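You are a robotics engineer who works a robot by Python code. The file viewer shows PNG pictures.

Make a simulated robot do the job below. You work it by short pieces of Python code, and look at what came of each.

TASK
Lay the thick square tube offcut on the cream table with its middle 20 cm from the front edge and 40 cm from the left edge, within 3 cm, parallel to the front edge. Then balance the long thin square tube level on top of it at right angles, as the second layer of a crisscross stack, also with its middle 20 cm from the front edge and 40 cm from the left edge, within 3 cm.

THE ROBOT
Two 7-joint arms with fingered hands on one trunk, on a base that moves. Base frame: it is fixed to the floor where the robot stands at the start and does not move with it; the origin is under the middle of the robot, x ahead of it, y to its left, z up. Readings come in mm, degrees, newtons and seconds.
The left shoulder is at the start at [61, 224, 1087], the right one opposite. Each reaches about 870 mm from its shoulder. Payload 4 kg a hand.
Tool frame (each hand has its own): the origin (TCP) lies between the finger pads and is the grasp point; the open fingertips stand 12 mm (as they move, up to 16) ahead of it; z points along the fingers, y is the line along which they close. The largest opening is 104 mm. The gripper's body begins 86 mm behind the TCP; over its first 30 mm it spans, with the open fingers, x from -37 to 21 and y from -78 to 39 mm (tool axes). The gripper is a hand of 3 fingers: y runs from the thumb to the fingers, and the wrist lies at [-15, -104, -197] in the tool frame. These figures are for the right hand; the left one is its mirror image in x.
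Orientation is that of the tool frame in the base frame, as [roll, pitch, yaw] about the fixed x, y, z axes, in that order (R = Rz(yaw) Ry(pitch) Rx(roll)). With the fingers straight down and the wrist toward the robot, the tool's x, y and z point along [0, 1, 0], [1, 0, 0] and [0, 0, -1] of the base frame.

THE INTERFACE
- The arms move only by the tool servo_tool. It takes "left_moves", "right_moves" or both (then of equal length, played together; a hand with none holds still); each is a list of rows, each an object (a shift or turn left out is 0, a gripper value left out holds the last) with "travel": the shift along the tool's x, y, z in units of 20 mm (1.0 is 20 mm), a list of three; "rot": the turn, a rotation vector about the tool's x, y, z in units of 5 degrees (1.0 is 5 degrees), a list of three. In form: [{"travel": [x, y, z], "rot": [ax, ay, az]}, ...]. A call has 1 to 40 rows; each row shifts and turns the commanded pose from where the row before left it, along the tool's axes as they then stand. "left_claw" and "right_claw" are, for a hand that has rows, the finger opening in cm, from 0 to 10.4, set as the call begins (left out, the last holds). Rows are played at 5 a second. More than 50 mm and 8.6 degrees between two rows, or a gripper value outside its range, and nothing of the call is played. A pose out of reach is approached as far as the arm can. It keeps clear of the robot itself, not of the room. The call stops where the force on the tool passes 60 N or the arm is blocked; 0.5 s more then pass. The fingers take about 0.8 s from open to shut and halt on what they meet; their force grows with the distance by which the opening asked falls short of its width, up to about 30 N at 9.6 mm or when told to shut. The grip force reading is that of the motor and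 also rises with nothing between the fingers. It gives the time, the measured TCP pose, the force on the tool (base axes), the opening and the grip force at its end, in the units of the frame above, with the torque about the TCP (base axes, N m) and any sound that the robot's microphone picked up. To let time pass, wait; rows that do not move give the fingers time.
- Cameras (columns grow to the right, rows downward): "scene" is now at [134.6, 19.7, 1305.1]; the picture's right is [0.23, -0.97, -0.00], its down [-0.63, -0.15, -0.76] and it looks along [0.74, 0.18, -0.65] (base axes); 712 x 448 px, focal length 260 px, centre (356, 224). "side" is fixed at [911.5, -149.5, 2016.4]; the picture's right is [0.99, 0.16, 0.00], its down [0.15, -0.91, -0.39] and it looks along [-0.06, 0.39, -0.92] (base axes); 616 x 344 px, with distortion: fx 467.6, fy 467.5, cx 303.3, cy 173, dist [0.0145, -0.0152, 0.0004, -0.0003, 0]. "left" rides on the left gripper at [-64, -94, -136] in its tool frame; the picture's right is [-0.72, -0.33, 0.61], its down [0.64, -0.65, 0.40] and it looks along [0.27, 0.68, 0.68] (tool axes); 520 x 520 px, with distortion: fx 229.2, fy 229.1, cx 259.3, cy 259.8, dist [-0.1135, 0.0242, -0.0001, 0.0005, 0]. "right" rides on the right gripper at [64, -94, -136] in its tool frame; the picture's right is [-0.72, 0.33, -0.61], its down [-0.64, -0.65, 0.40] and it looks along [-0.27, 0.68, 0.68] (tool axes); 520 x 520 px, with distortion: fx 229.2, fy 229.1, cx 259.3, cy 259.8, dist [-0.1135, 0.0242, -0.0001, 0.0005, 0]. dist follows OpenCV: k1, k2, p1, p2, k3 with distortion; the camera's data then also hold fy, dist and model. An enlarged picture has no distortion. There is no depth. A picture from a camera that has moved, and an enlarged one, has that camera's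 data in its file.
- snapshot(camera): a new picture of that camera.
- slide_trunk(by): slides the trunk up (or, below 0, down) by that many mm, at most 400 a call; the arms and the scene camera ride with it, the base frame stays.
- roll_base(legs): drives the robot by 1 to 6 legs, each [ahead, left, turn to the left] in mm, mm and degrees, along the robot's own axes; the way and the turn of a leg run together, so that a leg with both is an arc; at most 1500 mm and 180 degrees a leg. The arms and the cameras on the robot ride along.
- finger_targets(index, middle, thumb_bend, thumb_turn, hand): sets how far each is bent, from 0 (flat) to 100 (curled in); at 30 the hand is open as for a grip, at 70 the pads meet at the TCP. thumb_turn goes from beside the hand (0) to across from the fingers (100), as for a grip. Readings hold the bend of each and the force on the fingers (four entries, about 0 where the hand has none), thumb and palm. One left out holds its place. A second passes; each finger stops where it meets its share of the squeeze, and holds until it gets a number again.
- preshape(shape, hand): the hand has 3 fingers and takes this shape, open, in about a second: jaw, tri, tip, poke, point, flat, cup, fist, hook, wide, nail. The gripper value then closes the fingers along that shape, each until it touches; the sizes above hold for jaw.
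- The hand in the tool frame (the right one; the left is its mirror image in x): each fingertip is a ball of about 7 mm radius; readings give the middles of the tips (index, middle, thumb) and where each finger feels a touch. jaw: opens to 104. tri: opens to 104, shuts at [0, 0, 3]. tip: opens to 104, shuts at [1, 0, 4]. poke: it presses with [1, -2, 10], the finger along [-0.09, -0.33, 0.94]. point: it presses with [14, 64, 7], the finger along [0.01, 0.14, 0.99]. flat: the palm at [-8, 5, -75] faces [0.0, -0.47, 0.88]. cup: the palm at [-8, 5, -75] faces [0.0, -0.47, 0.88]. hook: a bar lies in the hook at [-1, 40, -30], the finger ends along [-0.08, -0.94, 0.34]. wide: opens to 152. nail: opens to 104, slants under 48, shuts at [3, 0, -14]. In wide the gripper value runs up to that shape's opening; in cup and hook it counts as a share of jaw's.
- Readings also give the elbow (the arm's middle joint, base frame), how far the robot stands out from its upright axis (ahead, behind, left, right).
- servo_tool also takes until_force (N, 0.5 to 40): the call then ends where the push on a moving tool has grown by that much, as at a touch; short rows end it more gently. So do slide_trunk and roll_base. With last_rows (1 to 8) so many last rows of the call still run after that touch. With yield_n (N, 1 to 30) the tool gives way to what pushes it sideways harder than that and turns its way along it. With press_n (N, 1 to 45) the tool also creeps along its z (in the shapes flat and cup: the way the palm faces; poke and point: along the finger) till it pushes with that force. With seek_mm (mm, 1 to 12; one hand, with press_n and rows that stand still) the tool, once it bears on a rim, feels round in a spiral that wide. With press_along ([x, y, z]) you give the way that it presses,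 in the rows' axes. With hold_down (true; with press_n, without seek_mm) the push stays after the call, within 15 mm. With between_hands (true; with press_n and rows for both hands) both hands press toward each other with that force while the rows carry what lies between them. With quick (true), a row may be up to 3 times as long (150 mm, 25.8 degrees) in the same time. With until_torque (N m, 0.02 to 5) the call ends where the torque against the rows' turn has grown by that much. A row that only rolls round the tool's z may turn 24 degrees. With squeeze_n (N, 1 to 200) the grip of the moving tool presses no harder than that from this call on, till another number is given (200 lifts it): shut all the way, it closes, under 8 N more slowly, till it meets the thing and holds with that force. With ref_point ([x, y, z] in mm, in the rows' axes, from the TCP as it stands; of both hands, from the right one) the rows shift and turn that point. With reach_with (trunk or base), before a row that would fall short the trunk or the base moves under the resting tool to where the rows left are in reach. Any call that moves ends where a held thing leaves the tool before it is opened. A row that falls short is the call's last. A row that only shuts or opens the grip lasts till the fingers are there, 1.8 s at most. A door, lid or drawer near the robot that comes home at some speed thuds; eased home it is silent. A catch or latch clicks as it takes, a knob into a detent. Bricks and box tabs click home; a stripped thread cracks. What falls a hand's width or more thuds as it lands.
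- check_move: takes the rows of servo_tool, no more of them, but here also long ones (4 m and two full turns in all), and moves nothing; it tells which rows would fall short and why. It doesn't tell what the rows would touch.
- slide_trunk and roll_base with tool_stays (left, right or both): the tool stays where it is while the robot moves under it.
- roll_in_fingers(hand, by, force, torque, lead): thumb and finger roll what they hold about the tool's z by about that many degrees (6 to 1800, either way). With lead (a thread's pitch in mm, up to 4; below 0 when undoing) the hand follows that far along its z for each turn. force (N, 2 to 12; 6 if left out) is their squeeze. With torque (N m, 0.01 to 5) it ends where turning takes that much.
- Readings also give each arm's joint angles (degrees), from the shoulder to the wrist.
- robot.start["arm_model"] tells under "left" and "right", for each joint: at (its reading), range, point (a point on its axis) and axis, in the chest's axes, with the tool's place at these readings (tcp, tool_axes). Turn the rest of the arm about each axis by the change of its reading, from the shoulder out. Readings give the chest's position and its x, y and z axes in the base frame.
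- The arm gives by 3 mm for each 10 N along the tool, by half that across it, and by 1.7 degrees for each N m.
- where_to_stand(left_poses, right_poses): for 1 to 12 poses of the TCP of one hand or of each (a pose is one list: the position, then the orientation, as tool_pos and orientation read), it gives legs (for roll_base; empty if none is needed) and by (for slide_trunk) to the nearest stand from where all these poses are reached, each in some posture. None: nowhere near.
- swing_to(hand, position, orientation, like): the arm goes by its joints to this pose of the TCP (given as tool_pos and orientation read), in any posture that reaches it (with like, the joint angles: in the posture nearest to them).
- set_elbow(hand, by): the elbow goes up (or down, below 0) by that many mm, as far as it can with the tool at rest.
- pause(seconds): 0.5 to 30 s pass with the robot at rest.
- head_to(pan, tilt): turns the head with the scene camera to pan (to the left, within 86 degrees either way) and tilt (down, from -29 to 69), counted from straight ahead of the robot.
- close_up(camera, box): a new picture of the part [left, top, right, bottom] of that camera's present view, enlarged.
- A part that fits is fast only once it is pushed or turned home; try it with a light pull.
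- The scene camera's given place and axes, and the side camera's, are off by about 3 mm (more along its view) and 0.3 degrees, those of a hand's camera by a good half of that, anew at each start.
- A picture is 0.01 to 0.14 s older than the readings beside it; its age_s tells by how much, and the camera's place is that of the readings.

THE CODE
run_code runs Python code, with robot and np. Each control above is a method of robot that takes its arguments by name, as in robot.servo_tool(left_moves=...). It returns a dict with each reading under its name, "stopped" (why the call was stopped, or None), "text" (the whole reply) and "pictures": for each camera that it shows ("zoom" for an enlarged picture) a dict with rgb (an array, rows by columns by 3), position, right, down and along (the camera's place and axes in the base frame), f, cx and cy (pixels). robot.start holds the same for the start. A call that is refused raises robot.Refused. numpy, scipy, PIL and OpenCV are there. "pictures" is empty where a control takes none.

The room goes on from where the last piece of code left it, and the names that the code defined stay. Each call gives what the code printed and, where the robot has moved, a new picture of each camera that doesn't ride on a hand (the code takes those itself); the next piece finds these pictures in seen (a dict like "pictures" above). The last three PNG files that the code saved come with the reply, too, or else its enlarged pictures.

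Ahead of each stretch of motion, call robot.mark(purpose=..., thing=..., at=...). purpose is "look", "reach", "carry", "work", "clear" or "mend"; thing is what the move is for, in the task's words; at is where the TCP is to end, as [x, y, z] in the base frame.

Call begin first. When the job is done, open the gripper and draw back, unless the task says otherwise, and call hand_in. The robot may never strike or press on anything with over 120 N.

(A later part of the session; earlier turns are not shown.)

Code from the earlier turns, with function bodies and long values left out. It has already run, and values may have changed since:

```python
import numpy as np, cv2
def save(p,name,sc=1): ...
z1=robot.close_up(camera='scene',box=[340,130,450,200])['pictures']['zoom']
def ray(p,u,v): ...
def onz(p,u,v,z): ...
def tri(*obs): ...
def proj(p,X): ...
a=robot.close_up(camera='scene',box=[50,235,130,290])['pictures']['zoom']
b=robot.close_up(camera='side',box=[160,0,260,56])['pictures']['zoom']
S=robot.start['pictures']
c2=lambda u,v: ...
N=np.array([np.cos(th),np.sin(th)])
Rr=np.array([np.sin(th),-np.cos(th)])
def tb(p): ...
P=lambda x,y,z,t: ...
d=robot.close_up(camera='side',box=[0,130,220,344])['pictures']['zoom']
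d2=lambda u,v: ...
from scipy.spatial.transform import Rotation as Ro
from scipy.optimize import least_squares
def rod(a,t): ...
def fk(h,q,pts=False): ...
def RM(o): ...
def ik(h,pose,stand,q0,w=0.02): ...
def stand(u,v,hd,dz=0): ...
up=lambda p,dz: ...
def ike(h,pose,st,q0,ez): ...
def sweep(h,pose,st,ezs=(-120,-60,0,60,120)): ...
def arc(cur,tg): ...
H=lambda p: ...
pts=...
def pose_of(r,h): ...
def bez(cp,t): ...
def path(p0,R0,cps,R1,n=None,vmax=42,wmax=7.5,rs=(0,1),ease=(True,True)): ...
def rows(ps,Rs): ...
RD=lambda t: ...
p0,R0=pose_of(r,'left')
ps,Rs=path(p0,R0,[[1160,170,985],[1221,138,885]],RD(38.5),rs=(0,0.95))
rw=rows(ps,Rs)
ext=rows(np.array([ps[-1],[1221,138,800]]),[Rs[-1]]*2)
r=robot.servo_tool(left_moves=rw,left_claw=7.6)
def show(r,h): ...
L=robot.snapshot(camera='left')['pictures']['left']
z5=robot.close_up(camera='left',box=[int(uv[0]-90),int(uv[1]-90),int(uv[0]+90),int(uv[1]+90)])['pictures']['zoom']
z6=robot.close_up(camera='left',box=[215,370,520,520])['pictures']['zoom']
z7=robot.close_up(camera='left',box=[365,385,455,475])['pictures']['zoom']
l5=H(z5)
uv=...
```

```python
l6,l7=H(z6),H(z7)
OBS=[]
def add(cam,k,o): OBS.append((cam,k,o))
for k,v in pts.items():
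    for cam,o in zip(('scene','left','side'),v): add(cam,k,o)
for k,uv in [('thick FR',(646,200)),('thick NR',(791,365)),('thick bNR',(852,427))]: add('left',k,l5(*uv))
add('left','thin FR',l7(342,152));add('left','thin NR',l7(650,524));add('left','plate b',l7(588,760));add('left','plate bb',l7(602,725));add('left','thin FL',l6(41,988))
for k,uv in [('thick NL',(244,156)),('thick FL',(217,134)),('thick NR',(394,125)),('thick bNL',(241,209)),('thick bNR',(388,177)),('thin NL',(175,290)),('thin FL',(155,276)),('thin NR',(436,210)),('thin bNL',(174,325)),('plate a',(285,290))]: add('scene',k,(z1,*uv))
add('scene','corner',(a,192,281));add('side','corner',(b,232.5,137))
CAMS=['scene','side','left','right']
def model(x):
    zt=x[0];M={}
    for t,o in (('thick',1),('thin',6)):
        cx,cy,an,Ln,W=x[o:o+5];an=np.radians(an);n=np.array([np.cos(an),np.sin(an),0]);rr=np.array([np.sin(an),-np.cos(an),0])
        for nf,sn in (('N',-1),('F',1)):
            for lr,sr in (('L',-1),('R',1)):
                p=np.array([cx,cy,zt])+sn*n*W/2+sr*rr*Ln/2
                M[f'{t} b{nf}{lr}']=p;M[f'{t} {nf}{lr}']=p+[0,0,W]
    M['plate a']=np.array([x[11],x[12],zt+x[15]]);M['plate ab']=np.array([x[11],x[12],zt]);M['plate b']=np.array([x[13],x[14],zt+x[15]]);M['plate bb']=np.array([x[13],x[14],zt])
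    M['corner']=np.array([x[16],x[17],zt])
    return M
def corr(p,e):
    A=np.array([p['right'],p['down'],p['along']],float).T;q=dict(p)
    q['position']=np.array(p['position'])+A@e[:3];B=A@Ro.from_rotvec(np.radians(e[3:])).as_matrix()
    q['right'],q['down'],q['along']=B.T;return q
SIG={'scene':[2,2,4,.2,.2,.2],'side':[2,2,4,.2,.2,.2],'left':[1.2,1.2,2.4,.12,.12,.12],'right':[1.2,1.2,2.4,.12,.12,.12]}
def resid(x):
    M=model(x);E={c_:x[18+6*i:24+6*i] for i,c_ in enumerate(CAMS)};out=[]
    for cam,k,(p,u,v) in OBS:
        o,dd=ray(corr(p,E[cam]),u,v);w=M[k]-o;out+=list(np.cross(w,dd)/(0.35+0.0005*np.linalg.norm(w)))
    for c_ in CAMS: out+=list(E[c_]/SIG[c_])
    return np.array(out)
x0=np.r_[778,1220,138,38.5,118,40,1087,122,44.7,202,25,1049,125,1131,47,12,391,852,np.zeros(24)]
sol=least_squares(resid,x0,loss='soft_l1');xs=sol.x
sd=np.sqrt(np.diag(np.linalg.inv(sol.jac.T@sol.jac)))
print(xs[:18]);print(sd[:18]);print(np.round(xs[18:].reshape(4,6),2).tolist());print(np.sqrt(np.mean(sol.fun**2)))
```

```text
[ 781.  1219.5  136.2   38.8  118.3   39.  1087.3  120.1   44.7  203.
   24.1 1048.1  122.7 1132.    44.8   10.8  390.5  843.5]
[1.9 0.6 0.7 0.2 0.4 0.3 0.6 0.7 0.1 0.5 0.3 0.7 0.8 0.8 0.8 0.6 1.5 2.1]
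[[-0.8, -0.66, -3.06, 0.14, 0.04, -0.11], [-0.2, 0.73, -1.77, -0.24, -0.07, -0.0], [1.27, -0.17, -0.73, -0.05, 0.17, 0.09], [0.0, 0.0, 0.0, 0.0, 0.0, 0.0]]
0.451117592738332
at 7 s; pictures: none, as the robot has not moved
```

```python
p0,R0=pose_of(r,'left')
ps,Rs=path(p0,R0,[[1219.5,136.2,807]],RD(38.8),vmax=25)
r=robot.servo_tool(left_moves=rows(ps,Rs));show(r,'left')
Z={'travel':[0,0,0],'rot':[0,0,0]}
if r['stopped'] is None and abs(r['left_force'][2])<3:
    r=robot.servo_tool(left_moves=[Z],left_claw=0,squeeze_n=20);show(r,'left')
L=robot.snapshot(camera='left')['pictures']['left'];save(L,'l.png',1.5)
```

```text
stopped None t 9.1
  left_tool_pos [1221.3, 139.5, 808.0]
  left_orientation [179.9, 0.1, 128.5]
  left_force [-0.2, 0.2, -0.3]
  left_ft_torque [0.04, -0.02, 0.0]
  left_width 75.6
  left_finger_force 0.0
  left_shape jaw
  left_bend [41.0, 41.0, 42.0, 99.0]
  left_finger forces [0.0, 0.1, 0.1, 0.0, 0.1, 0.0]
  left_fingertips [[-6.5, 44.9, 4.3], [10.9, 45.6, 4.6], [-0.1, -46.5, 2.7]]
  left_joint angles [58.9, 44.9, -41.7, 52.3, 29.5, -84.1, 78.5]
  left_elbow [860.3, 265.3, 1006.2]
  robot x, y, heading [374.8, 79.5, -27.0]
  chest position [375.3, 79.5, 1085.1]
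stopped None t 11.4
  left_tool_pos [1221.4, 139.0, 807.7]
  left_orientation [179.9, 0.1, 128.5]
  left_force [-0.4, -0.2, 0.2]
  left_mean force [0.1, -0.15, 0.08]
  left_ft_torque [0.04, 0.01, -0.03]
  left_width 33.6
  left_finger_force 19.7
  left_shape jaw
  left_bend [58.0, 58.0, 55.0, 100.0]
  left_finger forces [12.1, 7.0, 0.1, 0.0, 19.3, 0.0]
  left_fingertips [[-4.7, 23.3, 4.4], [10.9, 23.5, 4.1], [-0.1, -26.0, 3.4]]
  left_touch [[-5.9, 19.0, 4.7], [10.3, 19.3, 3.1], [-0.4, -21.5, 3.0]]
  left_joint angles [58.9, 44.8, -41.7, 52.3, 29.4, -84.1, 78.5]
  left_elbow [860.3, 265.3, 1006.2]
  robot x, y, heading [374.8, 79.5, -27.0]
  chest position [375.4, 79.4, 1085.0]
at 11 s; pictures: scene, side, l.png
```

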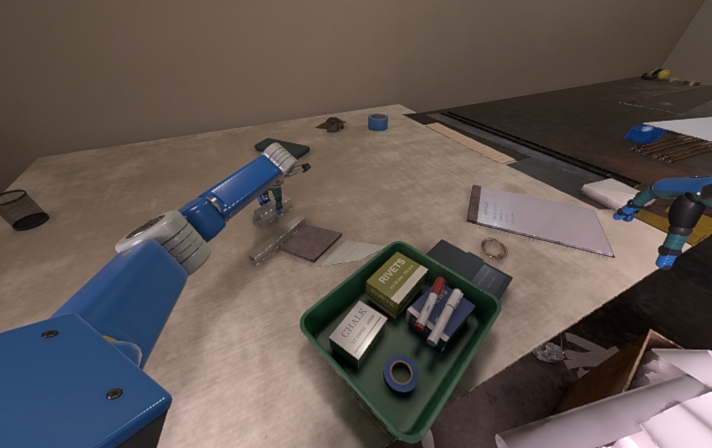

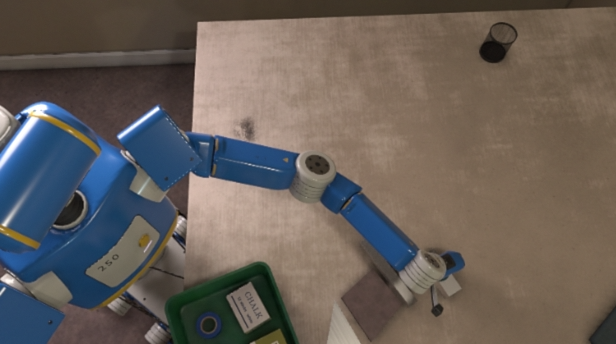

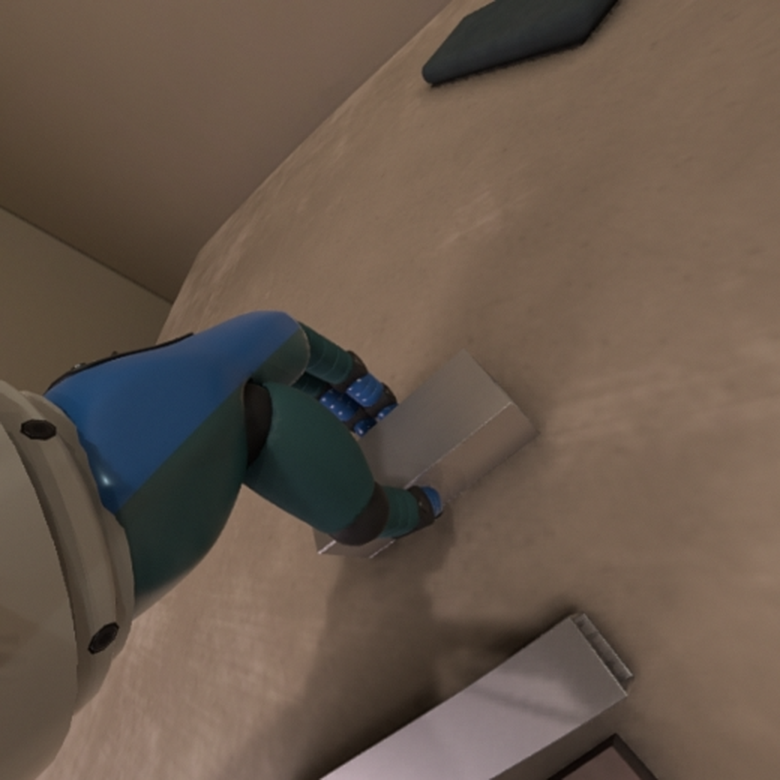

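```python
E={c_:xs[18+6*i:24+6*i] for i,c_ in enumerate(CAMS)};ZT=781.
sd0=corr(S['side'],E['side']);sc0=corr(S['scene'],E['scene']);bb=corr(b,E['side']);dd_=corr(d,E['side'])
fr=[onz(bb,232.5,137,ZT),onz(bb,221,345,ZT),onz(dd_,329.5,0,ZT),onz(dd_,316,258,ZT),onz(sc0,400,276,ZT),onz(sc0,700,283,ZT)]
le=[onz(bb,232.5,137,ZT),onz(bb,615,123.5,ZT),onz(sd0,615,7.5,ZT)]
C0=np.array([390.5,843.5]);TG=C0+200*N+400*Rr
print([tb(p) for p in fr]);print([tb(p) for p in le]);print(TG)
bx,by,bh=r['robot x, y, heading'];DH=58.
pc=np.array([bx,by])+RM([0,0,-DH])[:2,:2]@(TG-[bx,by]);print(pc)
p0,R0=pose_of(r,'left')
ps,Rs=path(p0,R0,[[p0[0],p0[1],925],[1120,112,925],[*pc,905]],RD(11.9-DH),rs=(0.08,1),vmax=40)
rw=rows(ps,Rs);print(len(rw));print(ps)
ext=rows(np.array([ps[-1],[*pc,805]]),[Rs[-1]]*2)
print(robot.check_move(left_moves=rw+ext)['text'])
```

```text
[array([ 0.2, -0. ]), array([136.2,   0. ]), array([404.9,  -0.6]), array([872.3,   0.8]), array([854.7,   1.7]), array([1597.3,   -0.3])]
[array([ 0.2, -0. ]), array([  0.1, 205.9]), array([   0.8, 1399.5])]
[668.7 493.3]
[881.5  49.6]
15
[[1221.4  139.   807.7]
 [1221.1  138.9  818.7]
 [1218.1  138.1  840.6]
 [1206.1  134.9  869.4]
 [1184.1  129.1  890.9]
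 [1156.4  121.8  903.7]
 [1126.6  113.9  910.5]
 [1096.3  105.9  913.8]
 [1065.8   97.9  914.9]
 [1035.3   89.9  914.7]
 [1004.8   81.9  913.7]
 [ 974.3   73.9  912. ]
 [ 943.9   65.9  909.9]
 [ 913.4   57.9  907.6]
 [ 892.1   52.4  905.9]
 [ 881.5   49.6  905. ]]
every row is in reach
left fingertips at the last pose, as now bent (base frame): [[894.0, 27.0, 803.0], [905.0, 38.0, 803.0], [863.0, 66.0, 804.0]]
at 11 s; pictures: scene, side
```

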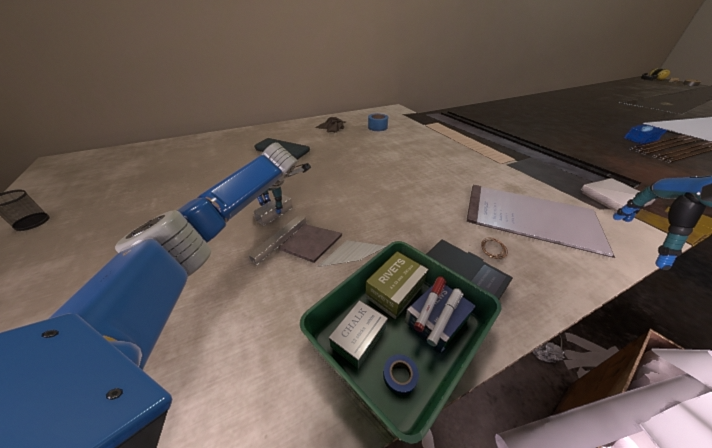

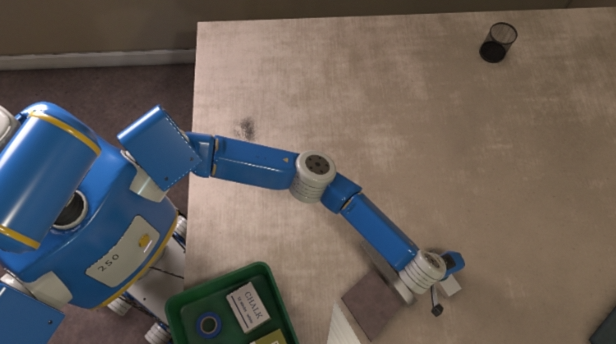

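```python
f_=robot.close_up(camera='side',box=[60,160,280,344])['pictures']['zoom'];save(f_,'f.png',2.5)
g_=robot.close_up(camera='scene',box=[330,360,470,448])['pictures']['zoom'];save(g_,'g.png',1.5)
print(f_['rgb'].shape)
```

```text
(346, 616, 3)
at 11 s; pictures: f.png, g.png
```

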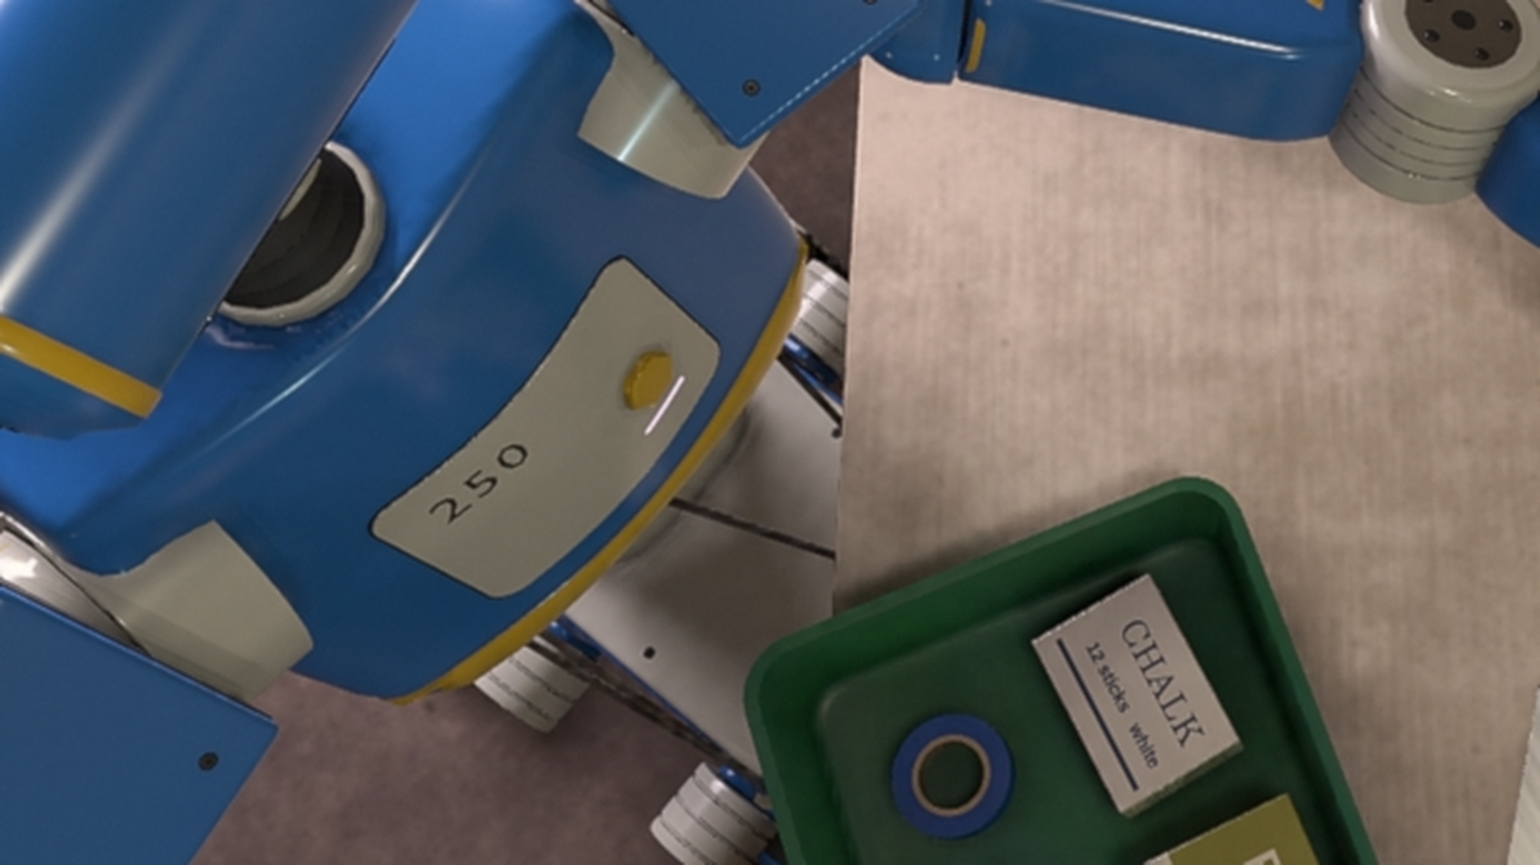

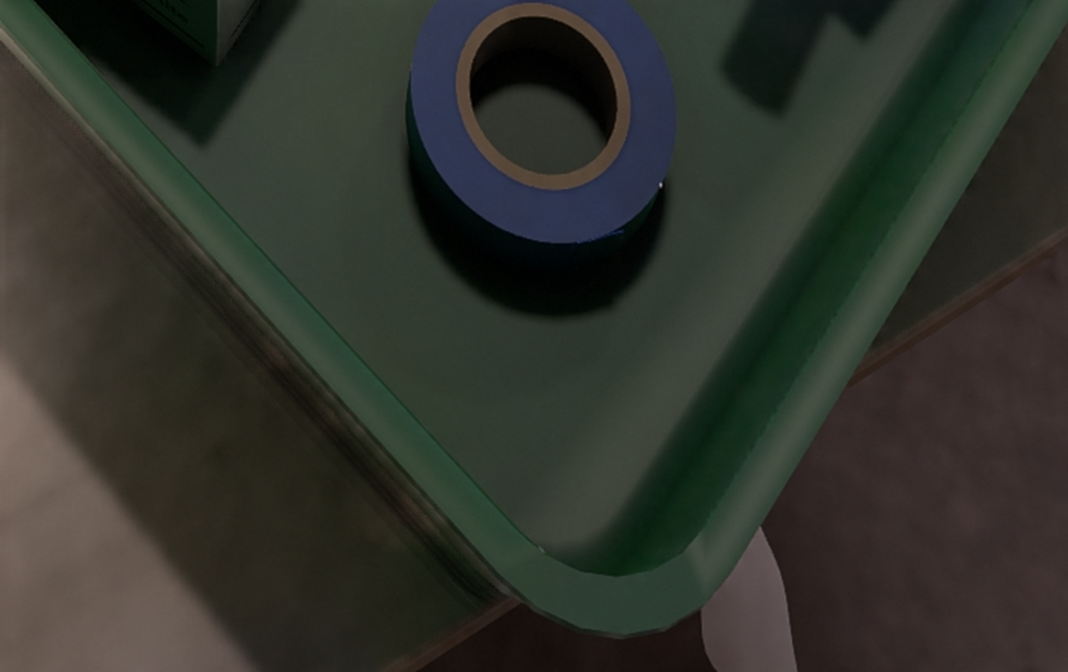

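```python
ff=corr(f_,E['side']);gg=corr(g_,E['scene'])
def rob(p): return RM([0,0,-bh])[:2,:2]@(np.array(p[:2])-[bx,by])
for z in (800,850,900,950):
    print(z,[ (rob(q),round(np.linalg.norm(rob(q)))) for q in [onz(ff,u/2.5,v/2.5,z) for u,v in [(808,243),(680,492),(400,703)]]])
for z in (835,850,860):
    print(z,[ (q,round(np.linalg.norm(rob(q)))) for q in [onz(ff,u/2.5,v/2.5,z) for u,v in [(750,670),(770,645),(900,590)]]+[onz(gg,u/1.5,v/1.5,z) for u,v in [(620,637),(520,600)]]])
```

```text
800 [(array([ 70.1, 157. ]), 172), (array([110.9,   7.4]), 111), (array([  69.1, -163.9]), 178)]
850 [(array([ 91.1, 152.1]), 177), (array([130.3,   8.6]), 131), (array([  90.2, -155.6]), 180)]
900 [(array([112.2, 147.2]), 185), (array([149.7,   9.9]), 150), (array([ 111.3, -147.3]), 185)]
950 [(array([133.2, 142.4]), 195), (array([169.1,  11.2]), 169), (array([ 132.4, -139. ]), 192)]
835 [(array([552.3, -53.6, 835. ]), 222), (array([559.2, -39.6, 835. ]), 219), (array([619.3,  -0.9, 835. ]), 257), (array([561.7, -57.9, 835. ]), 232), (array([571.1, -41.8, 835. ]), 231)]
850 [(array([556.9, -54.9, 850. ]), 226), (array([563.6, -41. , 850. ]), 224), (array([623. ,  -2.8, 850. ]), 261), (array([559.7, -54.9, 850. ]), 229), (array([568.9, -39.3, 850. ]), 228)]
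860 [(array([559.9, -55.7, 860. ]), 229), (array([566.6, -42. , 860. ]), 227), (array([625.5,  -4. , 860. ]), 264), (array([558.5, -52.8, 860. ]), 226), (array([567.4, -37.7, 860. ]), 225)]
at 11 s; pictures: none, as the robot has not moved
```

```python
robot.mark(purpose='carry',thing='thick square tube offcut',at=[float(TG[0]),float(TG[1]),807])
r=robot.servo_tool(left_moves=rw);show(r,'left')
if r['stopped'] is None and r['left_width']>28:
    r=robot.roll_base(legs=[[0,0,DH]]);print(r['text'])
L=robot.snapshot(camera='left')['pictures']['left'];save(L,'l.png',1.5)
```

```text
stopped None t 14.8
  left_tool_pos [879.8, 47.7, 906.6]
  left_orientation [-179.8, 0.2, 44.1]
  left_force [-0.4, 0.3, -2.1]
  left_ft_torque [0.0, -0.02, -0.02]
  left_width 32.2
  left_finger_force 19.8
  left_shape jaw
  left_bend [58.0, 58.0, 55.0, 100.0]
  left_finger forces [12.6, 6.9, 0.0, 0.1, 19.6, 0.0]
  left_fingertips [[-4.7, 23.3, 4.4], [10.9, 23.5, 4.1], [-0.1, -26.0, 3.4]]
  left_touch [[-5.5, 18.9, 5.2], [11.3, 19.5, 3.8], [-0.3, -21.6, 3.7]]
  left_joint angles [33.7, 74.5, -24.7, 136.8, 62.8, -76.2, 45.0]
  left_elbow [788.5, 447.0, 1036.0]
  robot x, y, heading [374.8, 79.5, -27.0]
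  chest position [374.6, 79.5, 1084.1]
t: 17.9
left_tool_pos: [824.9, 314.6, 908.0]
left_orientation: [-179.8, 0.4, 75.4]
left_force: [0.3, -0.2, -0.6]
left_ft_torque: [-0.01, 0.02, -0.01]
left_width: 0.0
left_finger_force: 20.5
left_shape: jaw
left_bend: [71.0, 72.0, 72.0, 100.0]
left_finger forces: [0.1, 0.0, 0.0, 0.0, 0.1, 0.1]
left_fingertips: [[-7.7, 1.9, 4.3], [9.6, 0.4, 3.7], [0.2, -1.9, 0.7]]
left_joint angles: [33.8, 74.5, -24.6, 136.6, 63.0, -76.2, 45.0]
left_elbow: [538.7, 608.9, 1033.2]
right_tool_pos: [957.4, -249.3, 1008.0]
right_orientation: [-179.9, 0.0, 94.2]
right_force: [0.2, 0.1, -0.4]
right_ft_torque: [-0.01, 0.0, 0.02]
right_width: 103.9
right_finger_force: 0.1
right_shape: jaw
right_bend: [30.0, 30.0, 30.0, 97.0]
right_finger forces: [0.0, 0.0, 0.2, 0.0, 0.1, 0.0]
right_fingertips: [[6.6, 58.0, 2.8], [-10.6, 59.2, 4.4], [0.2, -59.0, 2.1]]
right_joint angles: [42.0, 89.3, -22.5, 109.1, -100.5, 73.6, -147.0]
right_elbow: [585.5, -433.4, 1120.1]
trunk travel left (down, up): [-501.0, 439.0]
robot x, y, heading: [374.8, 82.4, 4.4]
stands out: [635.0, 344.0, 588.0, 596.0]
chest position: [375.8, 80.0, 1084.4]
chest axes: [[0.9973, 0.0728, -0.002], [-0.0728, 0.9973, 0.0002], [0.002, -0.0001, 1.0]]
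head pan, tilt: [13.3, 40.1]
heard: thud
stopped in leg 1: the held thing left the tool; the commanded pose is now the measured one
at 18 s; pictures: scene, side, l.png
```

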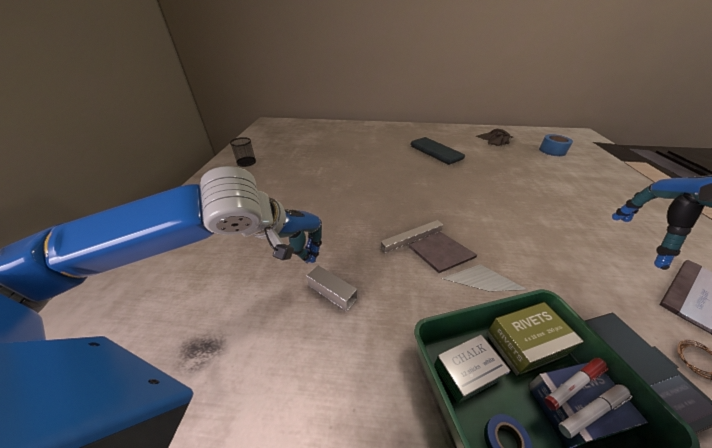

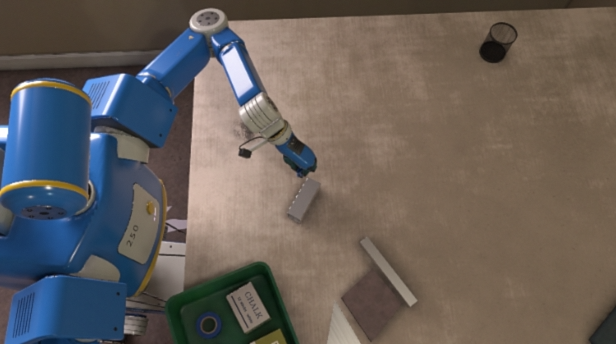

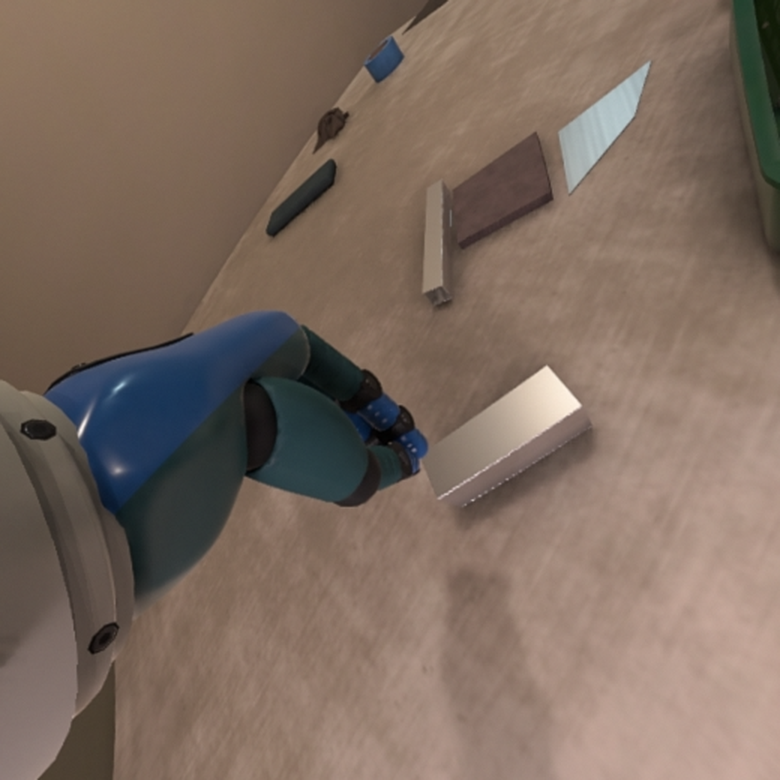

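```python
z8=robot.close_up(camera='scene',box=[280,250,380,320])['pictures']['zoom'];save(z8,'z8.png',1.5)
z9=robot.close_up(camera='left',box=[270,225,410,365])['pictures']['zoom'];save(z9,'z9.png',2)
z10=robot.close_up(camera='side',box=[255,168,360,228])['pictures']['zoom'];save(z10,'z10.png',2)
```

```text
at 18 s; pictures: z8.png, z9.png, z10.png
```

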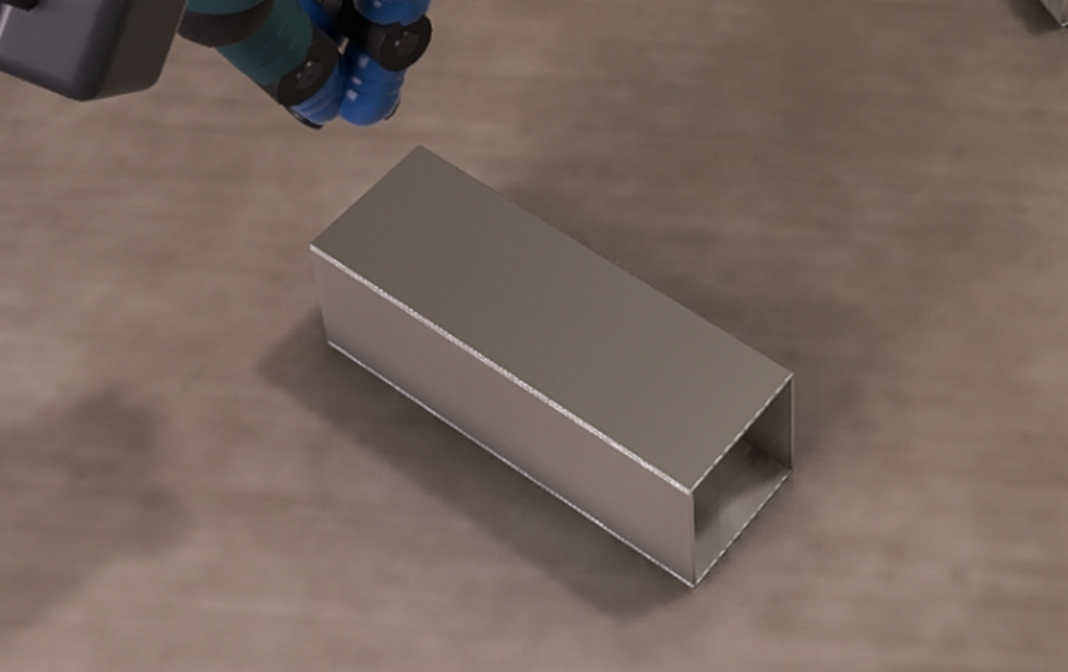

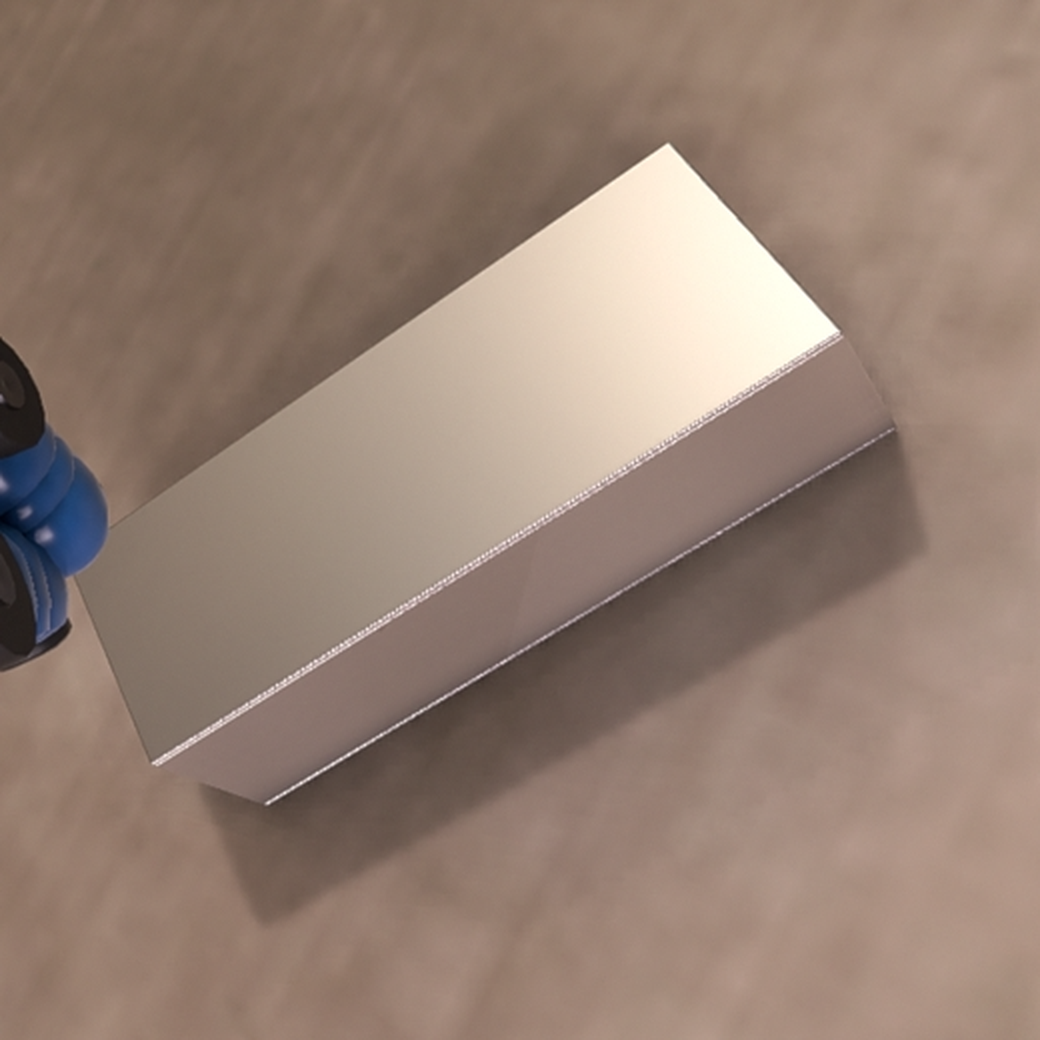

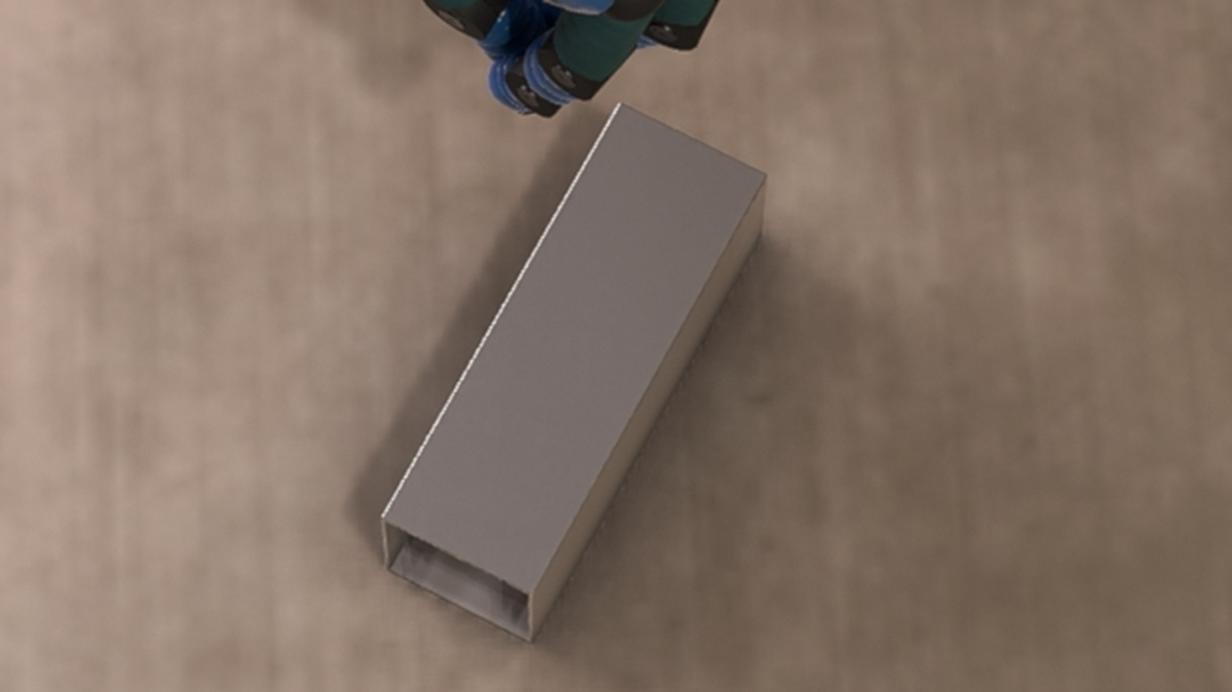

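```python
def Hs(p,s,cam):
    q=corr(p,E[cam]);return lambda u,v:(q,(u+.5)/s-.5,(v+.5)/s-.5)
A8,A9,A10=Hs(z8,1.5,'scene'),Hs(z9,2,'left'),Hs(z10,2,'side')
cs=[]
for ob in [(A8(310,245),A9(152,764),A10(619,102)),(A8(419,145),A10(767,175)),(A8(692,492),A9(842,333),A10(382,516)),(A8(794,375),A9(668,143),A10(531,593))]:
    x,res=tri(*ob);cs.append(x);print(x,res)
print(tri(A8(328,345),A9(266,805)),tri(A8(694,587),A9(896,430),A10(388,569)))
ax=(cs[2]+cs[3]-cs[0]-cs[1])/2;ck=np.mean(cs,0);ak=np.degrees(np.arctan2(ax[1],ax[0]))+90;print(ck,ak,np.linalg.norm(ax))
p0,R0=pose_of(r,'left')
way=[p0,[ck[0],ck[1],860],[ck[0],ck[1],797],[ck[0],ck[1],820],[*((ck[:2]+TG)/2),825],[*TG,820],[*TG,797],[*TG,950]]
Rw=[R0,RD(ak),RD(ak),RD(ak),RD((ak+11.9)/2),RD(11.9),RD(11.9),RD(11.9)]
print(robot.check_move(left_moves=rows(np.array(way,float),Rw))['text'])
st=(*r['robot x, y, heading'],0);print(st);sweep('left',P(*TG,797,11.9),st)
```

```text
[841.4 338.1 820.6] [0.7, 0.9, 0.3]
[879.4 325.4 821.2] [0.2, 0.2]
[803.6 226.1 821.3] [0.7, 1.1, 0.5]
[840.9 213.6 820.8] [0.5, 0.8, 0.3]
(array([838.9, 336.6, 785.3]), [0.4, 0.4]) (array([803.7, 226.2, 781.8]), [0.9, 1.2, 0.5])
[841.3 275.8 821. ] -18.83675152328142 118.20915028001885
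left hand would fall short: row 5, 7 (row 5: joint 4 at its end (1 is at the shoulder); short by 139.0 mm and 15.0 degrees; the last pose is in reach with the trunk moved by -50.0 mm; with reach_with the robot looks for a place from which the rows are in reach)
left fingertips at the last pose, as now bent (base frame): [[673.0, 487.0, 946.0], [667.0, 504.0, 947.0], [666.0, 493.0, 949.0]]
(374.8, 82.4, 4.4, 0)
     ez -120 [-42.  56.  26. 145.  45. -66.  32.] 0.0
     ez -60 [-49.  67.  26. 144.  43. -57.  42.] 0.0
     ez 0 [-58.  78.  30. 144.  40. -49.  53.] 0.0
     ez 60 [-73.  88.  39. 143.  34. -42.  67.] 0.0
     ez 120 [-108.   97.   67.  141.   21.  -35.   86.] 0.0
at 18 s; pictures: scene, side
```

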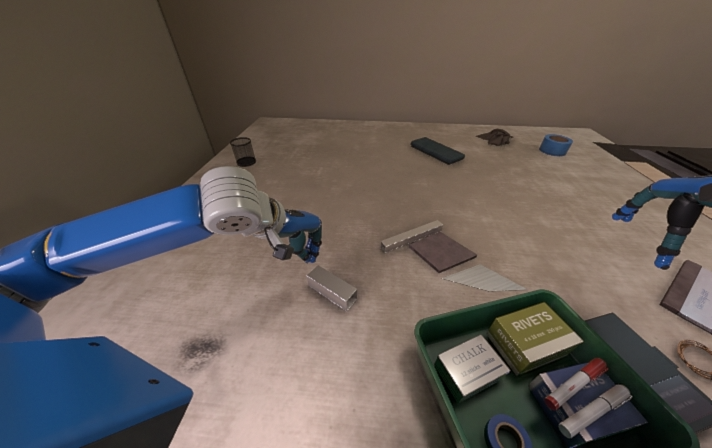

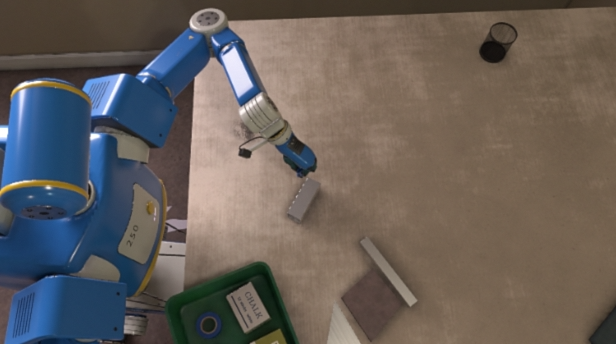

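```python
robot.mark(purpose='mend',thing='thick square tube offcut',at=[float(ck[0]),float(ck[1]),798])
r=robot.roll_base(legs=[[0,0,28]],tool_stays='left');print(r['text'])
p0,R0=pose_of(r,'left');way[0]=p0;Rw[0]=R0
print(robot.check_move(left_moves=rows(np.array(way,float),Rw))['text'])
```

```text
t: 22.2
left_tool_pos: [826.3, 314.1, 908.3]
left_orientation: [-179.7, 0.4, 75.1]
left_force: [0.5, -0.3, -0.5]
left_ft_torque: [-0.01, 0.04, 0.0]
left_width: 0.0
left_finger_force: 19.9
left_shape: jaw
left_bend: [70.0, 72.0, 71.0, 100.0]
left_finger forces: [0.1, 0.0, 0.0, 0.0, 0.1, 0.0]
left_fingertips: [[-4.4, 5.2, 3.9], [9.6, 0.4, 3.7], [1.2, -1.8, 2.0]]
left_joint angles: [61.6, 35.8, -47.7, 114.1, 57.3, -80.3, 32.4]
left_elbow: [510.3, 565.4, 995.0]
right_tool_pos: [1045.3, 60.9, 1006.6]
right_orientation: [-179.8, 0.0, 122.0]
right_force: [-0.4, 0.5, 0.4]
right_ft_torque: [0.0, 0.0, -0.01]
right_width: 103.9
right_finger_force: 0.0
right_shape: jaw
right_bend: [30.0, 30.0, 30.0, 97.0]
right_finger forces: [0.0, 0.1, 0.0, 0.0, 0.1, 0.1]
right_fingertips: [[6.6, 58.0, 2.8], [-10.6, 59.2, 4.4], [0.2, -59.0, 2.1]]
right_joint angles: [42.0, 89.4, -22.5, 109.3, -100.5, 73.7, -146.9]
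right_elbow: [803.9, -273.3, 1120.4]
trunk travel left (down, up): [-501.0, 439.0]
robot x, y, heading: [372.9, 79.7, 31.8]
stands out: [635.0, 343.0, 407.0, 597.0]
chest position: [377.0, 80.7, 1084.0]
chest axes: [[0.8482, 0.5297, -0.0026], [-0.5297, 0.8482, 0.0012], [0.0029, 0.0004, 1.0]]
head pan, tilt: [13.3, 40.1]
every row is in reach
left fingertips at the last pose, as now bent (base frame): [[673.0, 490.0, 945.0], [666.0, 503.0, 946.0], [665.0, 494.0, 947.0]]
at 22 s; pictures: scene, side
```

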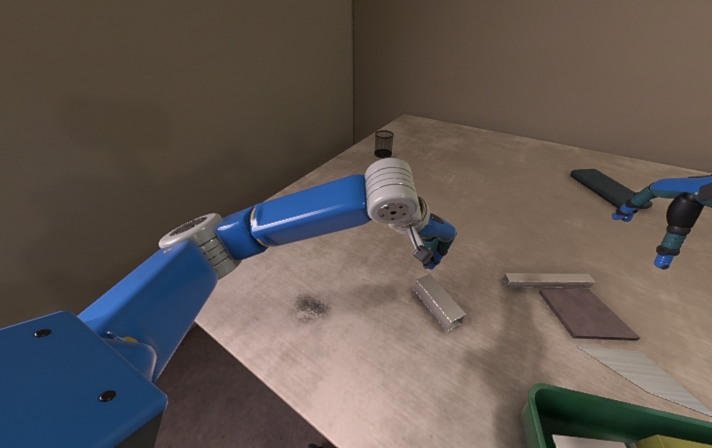

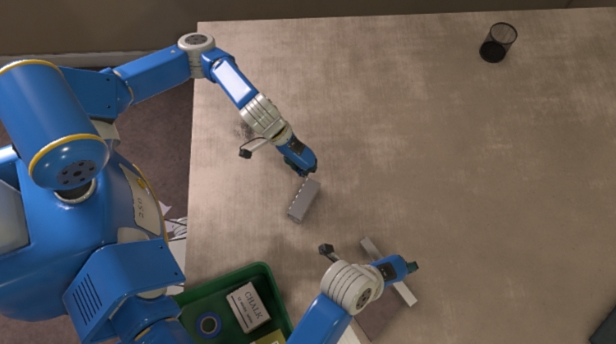

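```python
robot.mark(purpose='mend',thing='thick square tube offcut',at=[float(ck[0]),float(ck[1]),801])
p0,R0=pose_of(r,'left')
ps,Rs=path(p0,R0,[[ck[0],ck[1],905],[ck[0],ck[1],880],[ck[0],ck[1],801]],RD(ak),vmax=17,rs=(0,0.6));print(ps)
r=robot.servo_tool(left_moves=rows(ps,Rs),left_claw=7.0);show(r,'left')
if r['stopped'] is None and abs(r['left_force'][2])<3:
    r=robot.servo_tool(left_moves=[Z],left_claw=0,squeeze_n=28);show(r,'left')
rg=r
zA=robot.close_up(camera='left',box=[200,200,400,400])['pictures']['zoom'];save(zA,'zA.png',2)
```

```text
[[826.3 314.1 908.3]
 [828.3 308.9 907.7]
 [832.3 298.8 905. ]
 [837.1 286.7 896. ]
 [839.6 280.2 881.6]
 [840.7 277.5 865.9]
 [841.1 276.4 849.9]
 [841.3 275.9 833.9]
 [841.3 275.8 817.8]
 [841.3 275.8 806.6]
 [841.3 275.8 801. ]]
stopped None t 24.6
  left_tool_pos [840.1, 274.9, 800.5]
  left_orientation [-179.9, 0.1, 71.2]
  left_force [0.0, 0.0, 0.3]
  left_ft_torque [0.03, -0.01, -0.02]
  left_width 69.6
  left_finger_force 0.0
  left_shape jaw
  left_bend [43.0, 43.0, 44.0, 99.0]
  left_finger forces [0.1, 0.0, 0.0, 0.1, 0.1, 0.0]
  left_fingertips [[-5.2, 42.2, 4.8], [10.7, 41.8, 4.3], [-0.2, -42.7, 3.4]]
  left_joint angles [54.5, 29.1, -57.5, 107.8, 46.0, -70.1, 29.3]
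  left_elbow [510.7, 532.5, 939.8]
  robot x, y, heading [372.9, 79.7, 31.8]
  chest position [377.1, 80.3, 1084.0]
stopped None t 26.7
  left_tool_pos [840.0, 274.9, 800.2]
  left_orientation [-179.9, 0.0, 71.3]
  left_force [-0.1, -0.1, 1.7]
  left_mean force [-0.13, -0.41, -0.02]
  left_ft_torque [-0.01, 0.03, 0.01]
  left_width 34.0
  left_finger_force 28.4
  left_shape jaw
  left_bend [58.0, 57.0, 55.0, 100.0]
  left_finger forces [17.1, 7.7, 0.0, 0.1, 24.9, 0.0]
  left_fingertips [[-5.4, 24.1, 4.1], [11.1, 24.1, 2.9], [0.2, -25.5, 3.1]]
  left_touch [[-5.0, 20.1, 4.5], [11.5, 20.1, 3.3], [0.0, -20.1, 2.3]]
  left_joint angles [54.5, 29.1, -57.5, 107.9, 46.0, -70.1, 29.3]
  left_elbow [510.7, 532.5, 939.8]
  robot x, y, heading [372.9, 79.7, 31.8]
  chest position [377.1, 80.3, 1084.0]
at 27 s; pictures: scene, side, zA.png
```

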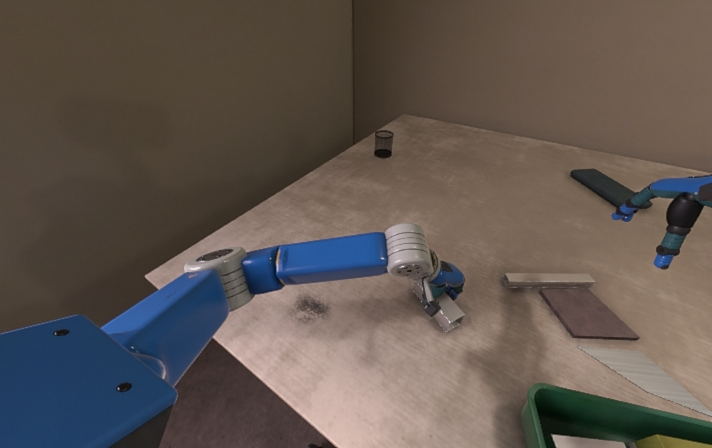

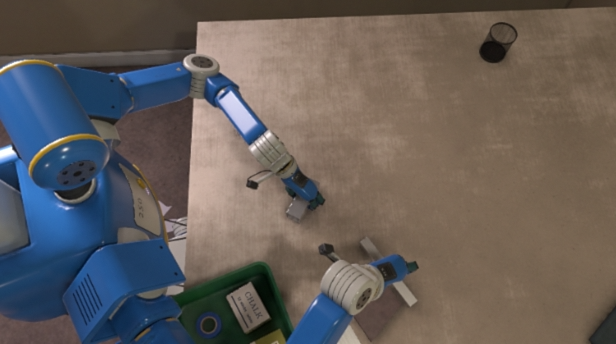

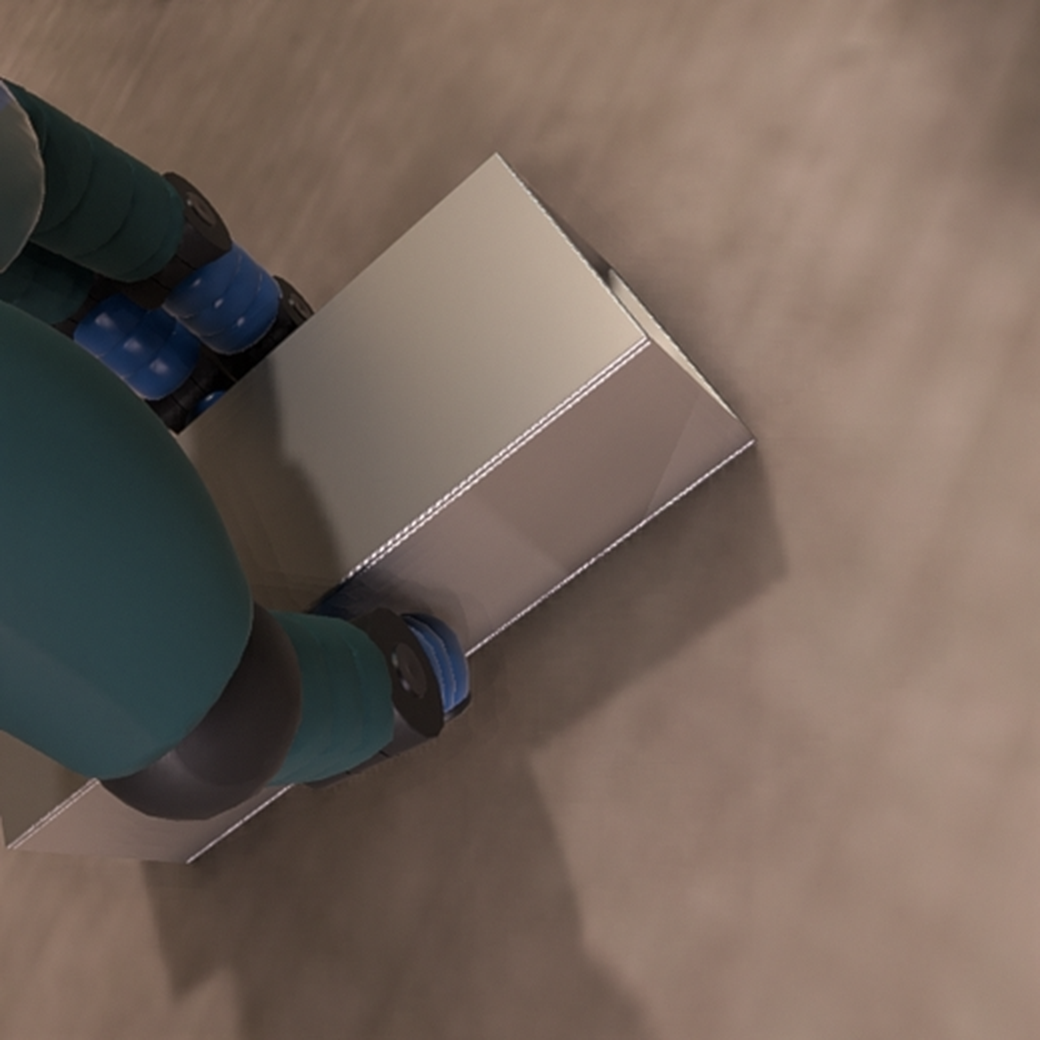

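```python
AA=Hs(zA,2,'left')
NR,FR,NL=[onz(*AA(*uv),820.7) for uv in [(649,342),(497,152),(8,848)]]
ck2=(NL+FR)/2;ax=NR-NL;ak2=np.degrees(np.arctan2(ax[1],ax[0]))+90;print(ck2,ak2,np.linalg.norm(ax),np.linalg.norm(FR-NR))
p0,R0=pose_of(r,'left');off=R0.T@(ck2-p0);print(off)
R1=RM([0,0,11.9-ak2])@R0
pt=np.r_[TG,0]-R1@off;pt[2]=p0[2]+13;print(pt)
robot.mark(purpose='carry',thing='thick square tube offcut',at=[float(pt[0]),float(pt[1]),800])
ps,Rs=path(p0,R0,[[p0[0],p0[1],850],[pt[0],pt[1],845],pt],R1,vmax=32,rs=(0.05,0.95));print(ps)
r=robot.servo_tool(left_moves=rows(ps,Rs));show(r,'left')
zB=robot.close_up(camera='left',box=[200,200,400,400])['pictures']['zoom'];save(zB,'zB.png',2)
```

```text
[837.6 276.3 820.7] -18.651968707548434 116.5209227953578 39.82196943334675
[  0.5  -2.8 -20.5]
[671.5 493.4 813.2]
[[840.  274.9 800.2]
 [837.8 277.7 809.5]
 [827.5 291.1 820.7]
 [810.5 313.1 828.9]
 [792.9 335.9 833.5]
 [775.2 358.9 836.1]
 [757.5 381.9 837.3]
 [739.7 404.9 837.2]
 [721.9 428.  835.9]
 [704.2 450.9 833.1]
 [686.8 473.6 828. ]
 [675.1 488.6 820.9]
 [671.5 493.4 813.2]]
stopped None t 29.7
  left_tool_pos [673.1, 494.8, 813.8]
  left_orientation [-179.9, -0.1, 101.7]
  left_force [-0.3, -1.0, -1.6]
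  left_ft_torque [-0.01, 0.01, 0.01]
  left_width 32.9
  left_finger_force 28.4
  left_shape jaw
  left_bend [58.0, 57.0, 55.0, 100.0]
  left_finger forces [16.9, 7.7, 0.0, 0.1, 24.4, 0.0]
  left_fingertips [[-5.0, 23.0, 3.7], [11.1, 24.1, 2.9], [0.2, -25.5, 3.1]]
  left_touch [[-5.1, 19.6, 3.8], [10.5, 18.9, 3.5], [0.1, -19.8, 3.2]]
  left_joint angles [27.9, 69.8, -36.6, 133.2, 47.0, -67.2, 44.8]
  left_elbow [273.4, 615.2, 993.2]
  robot x, y, heading [372.9, 79.7, 31.8]
  chest position [375.1, 81.5, 1085.9]
at 30 s; pictures: scene, side, zB.png
```

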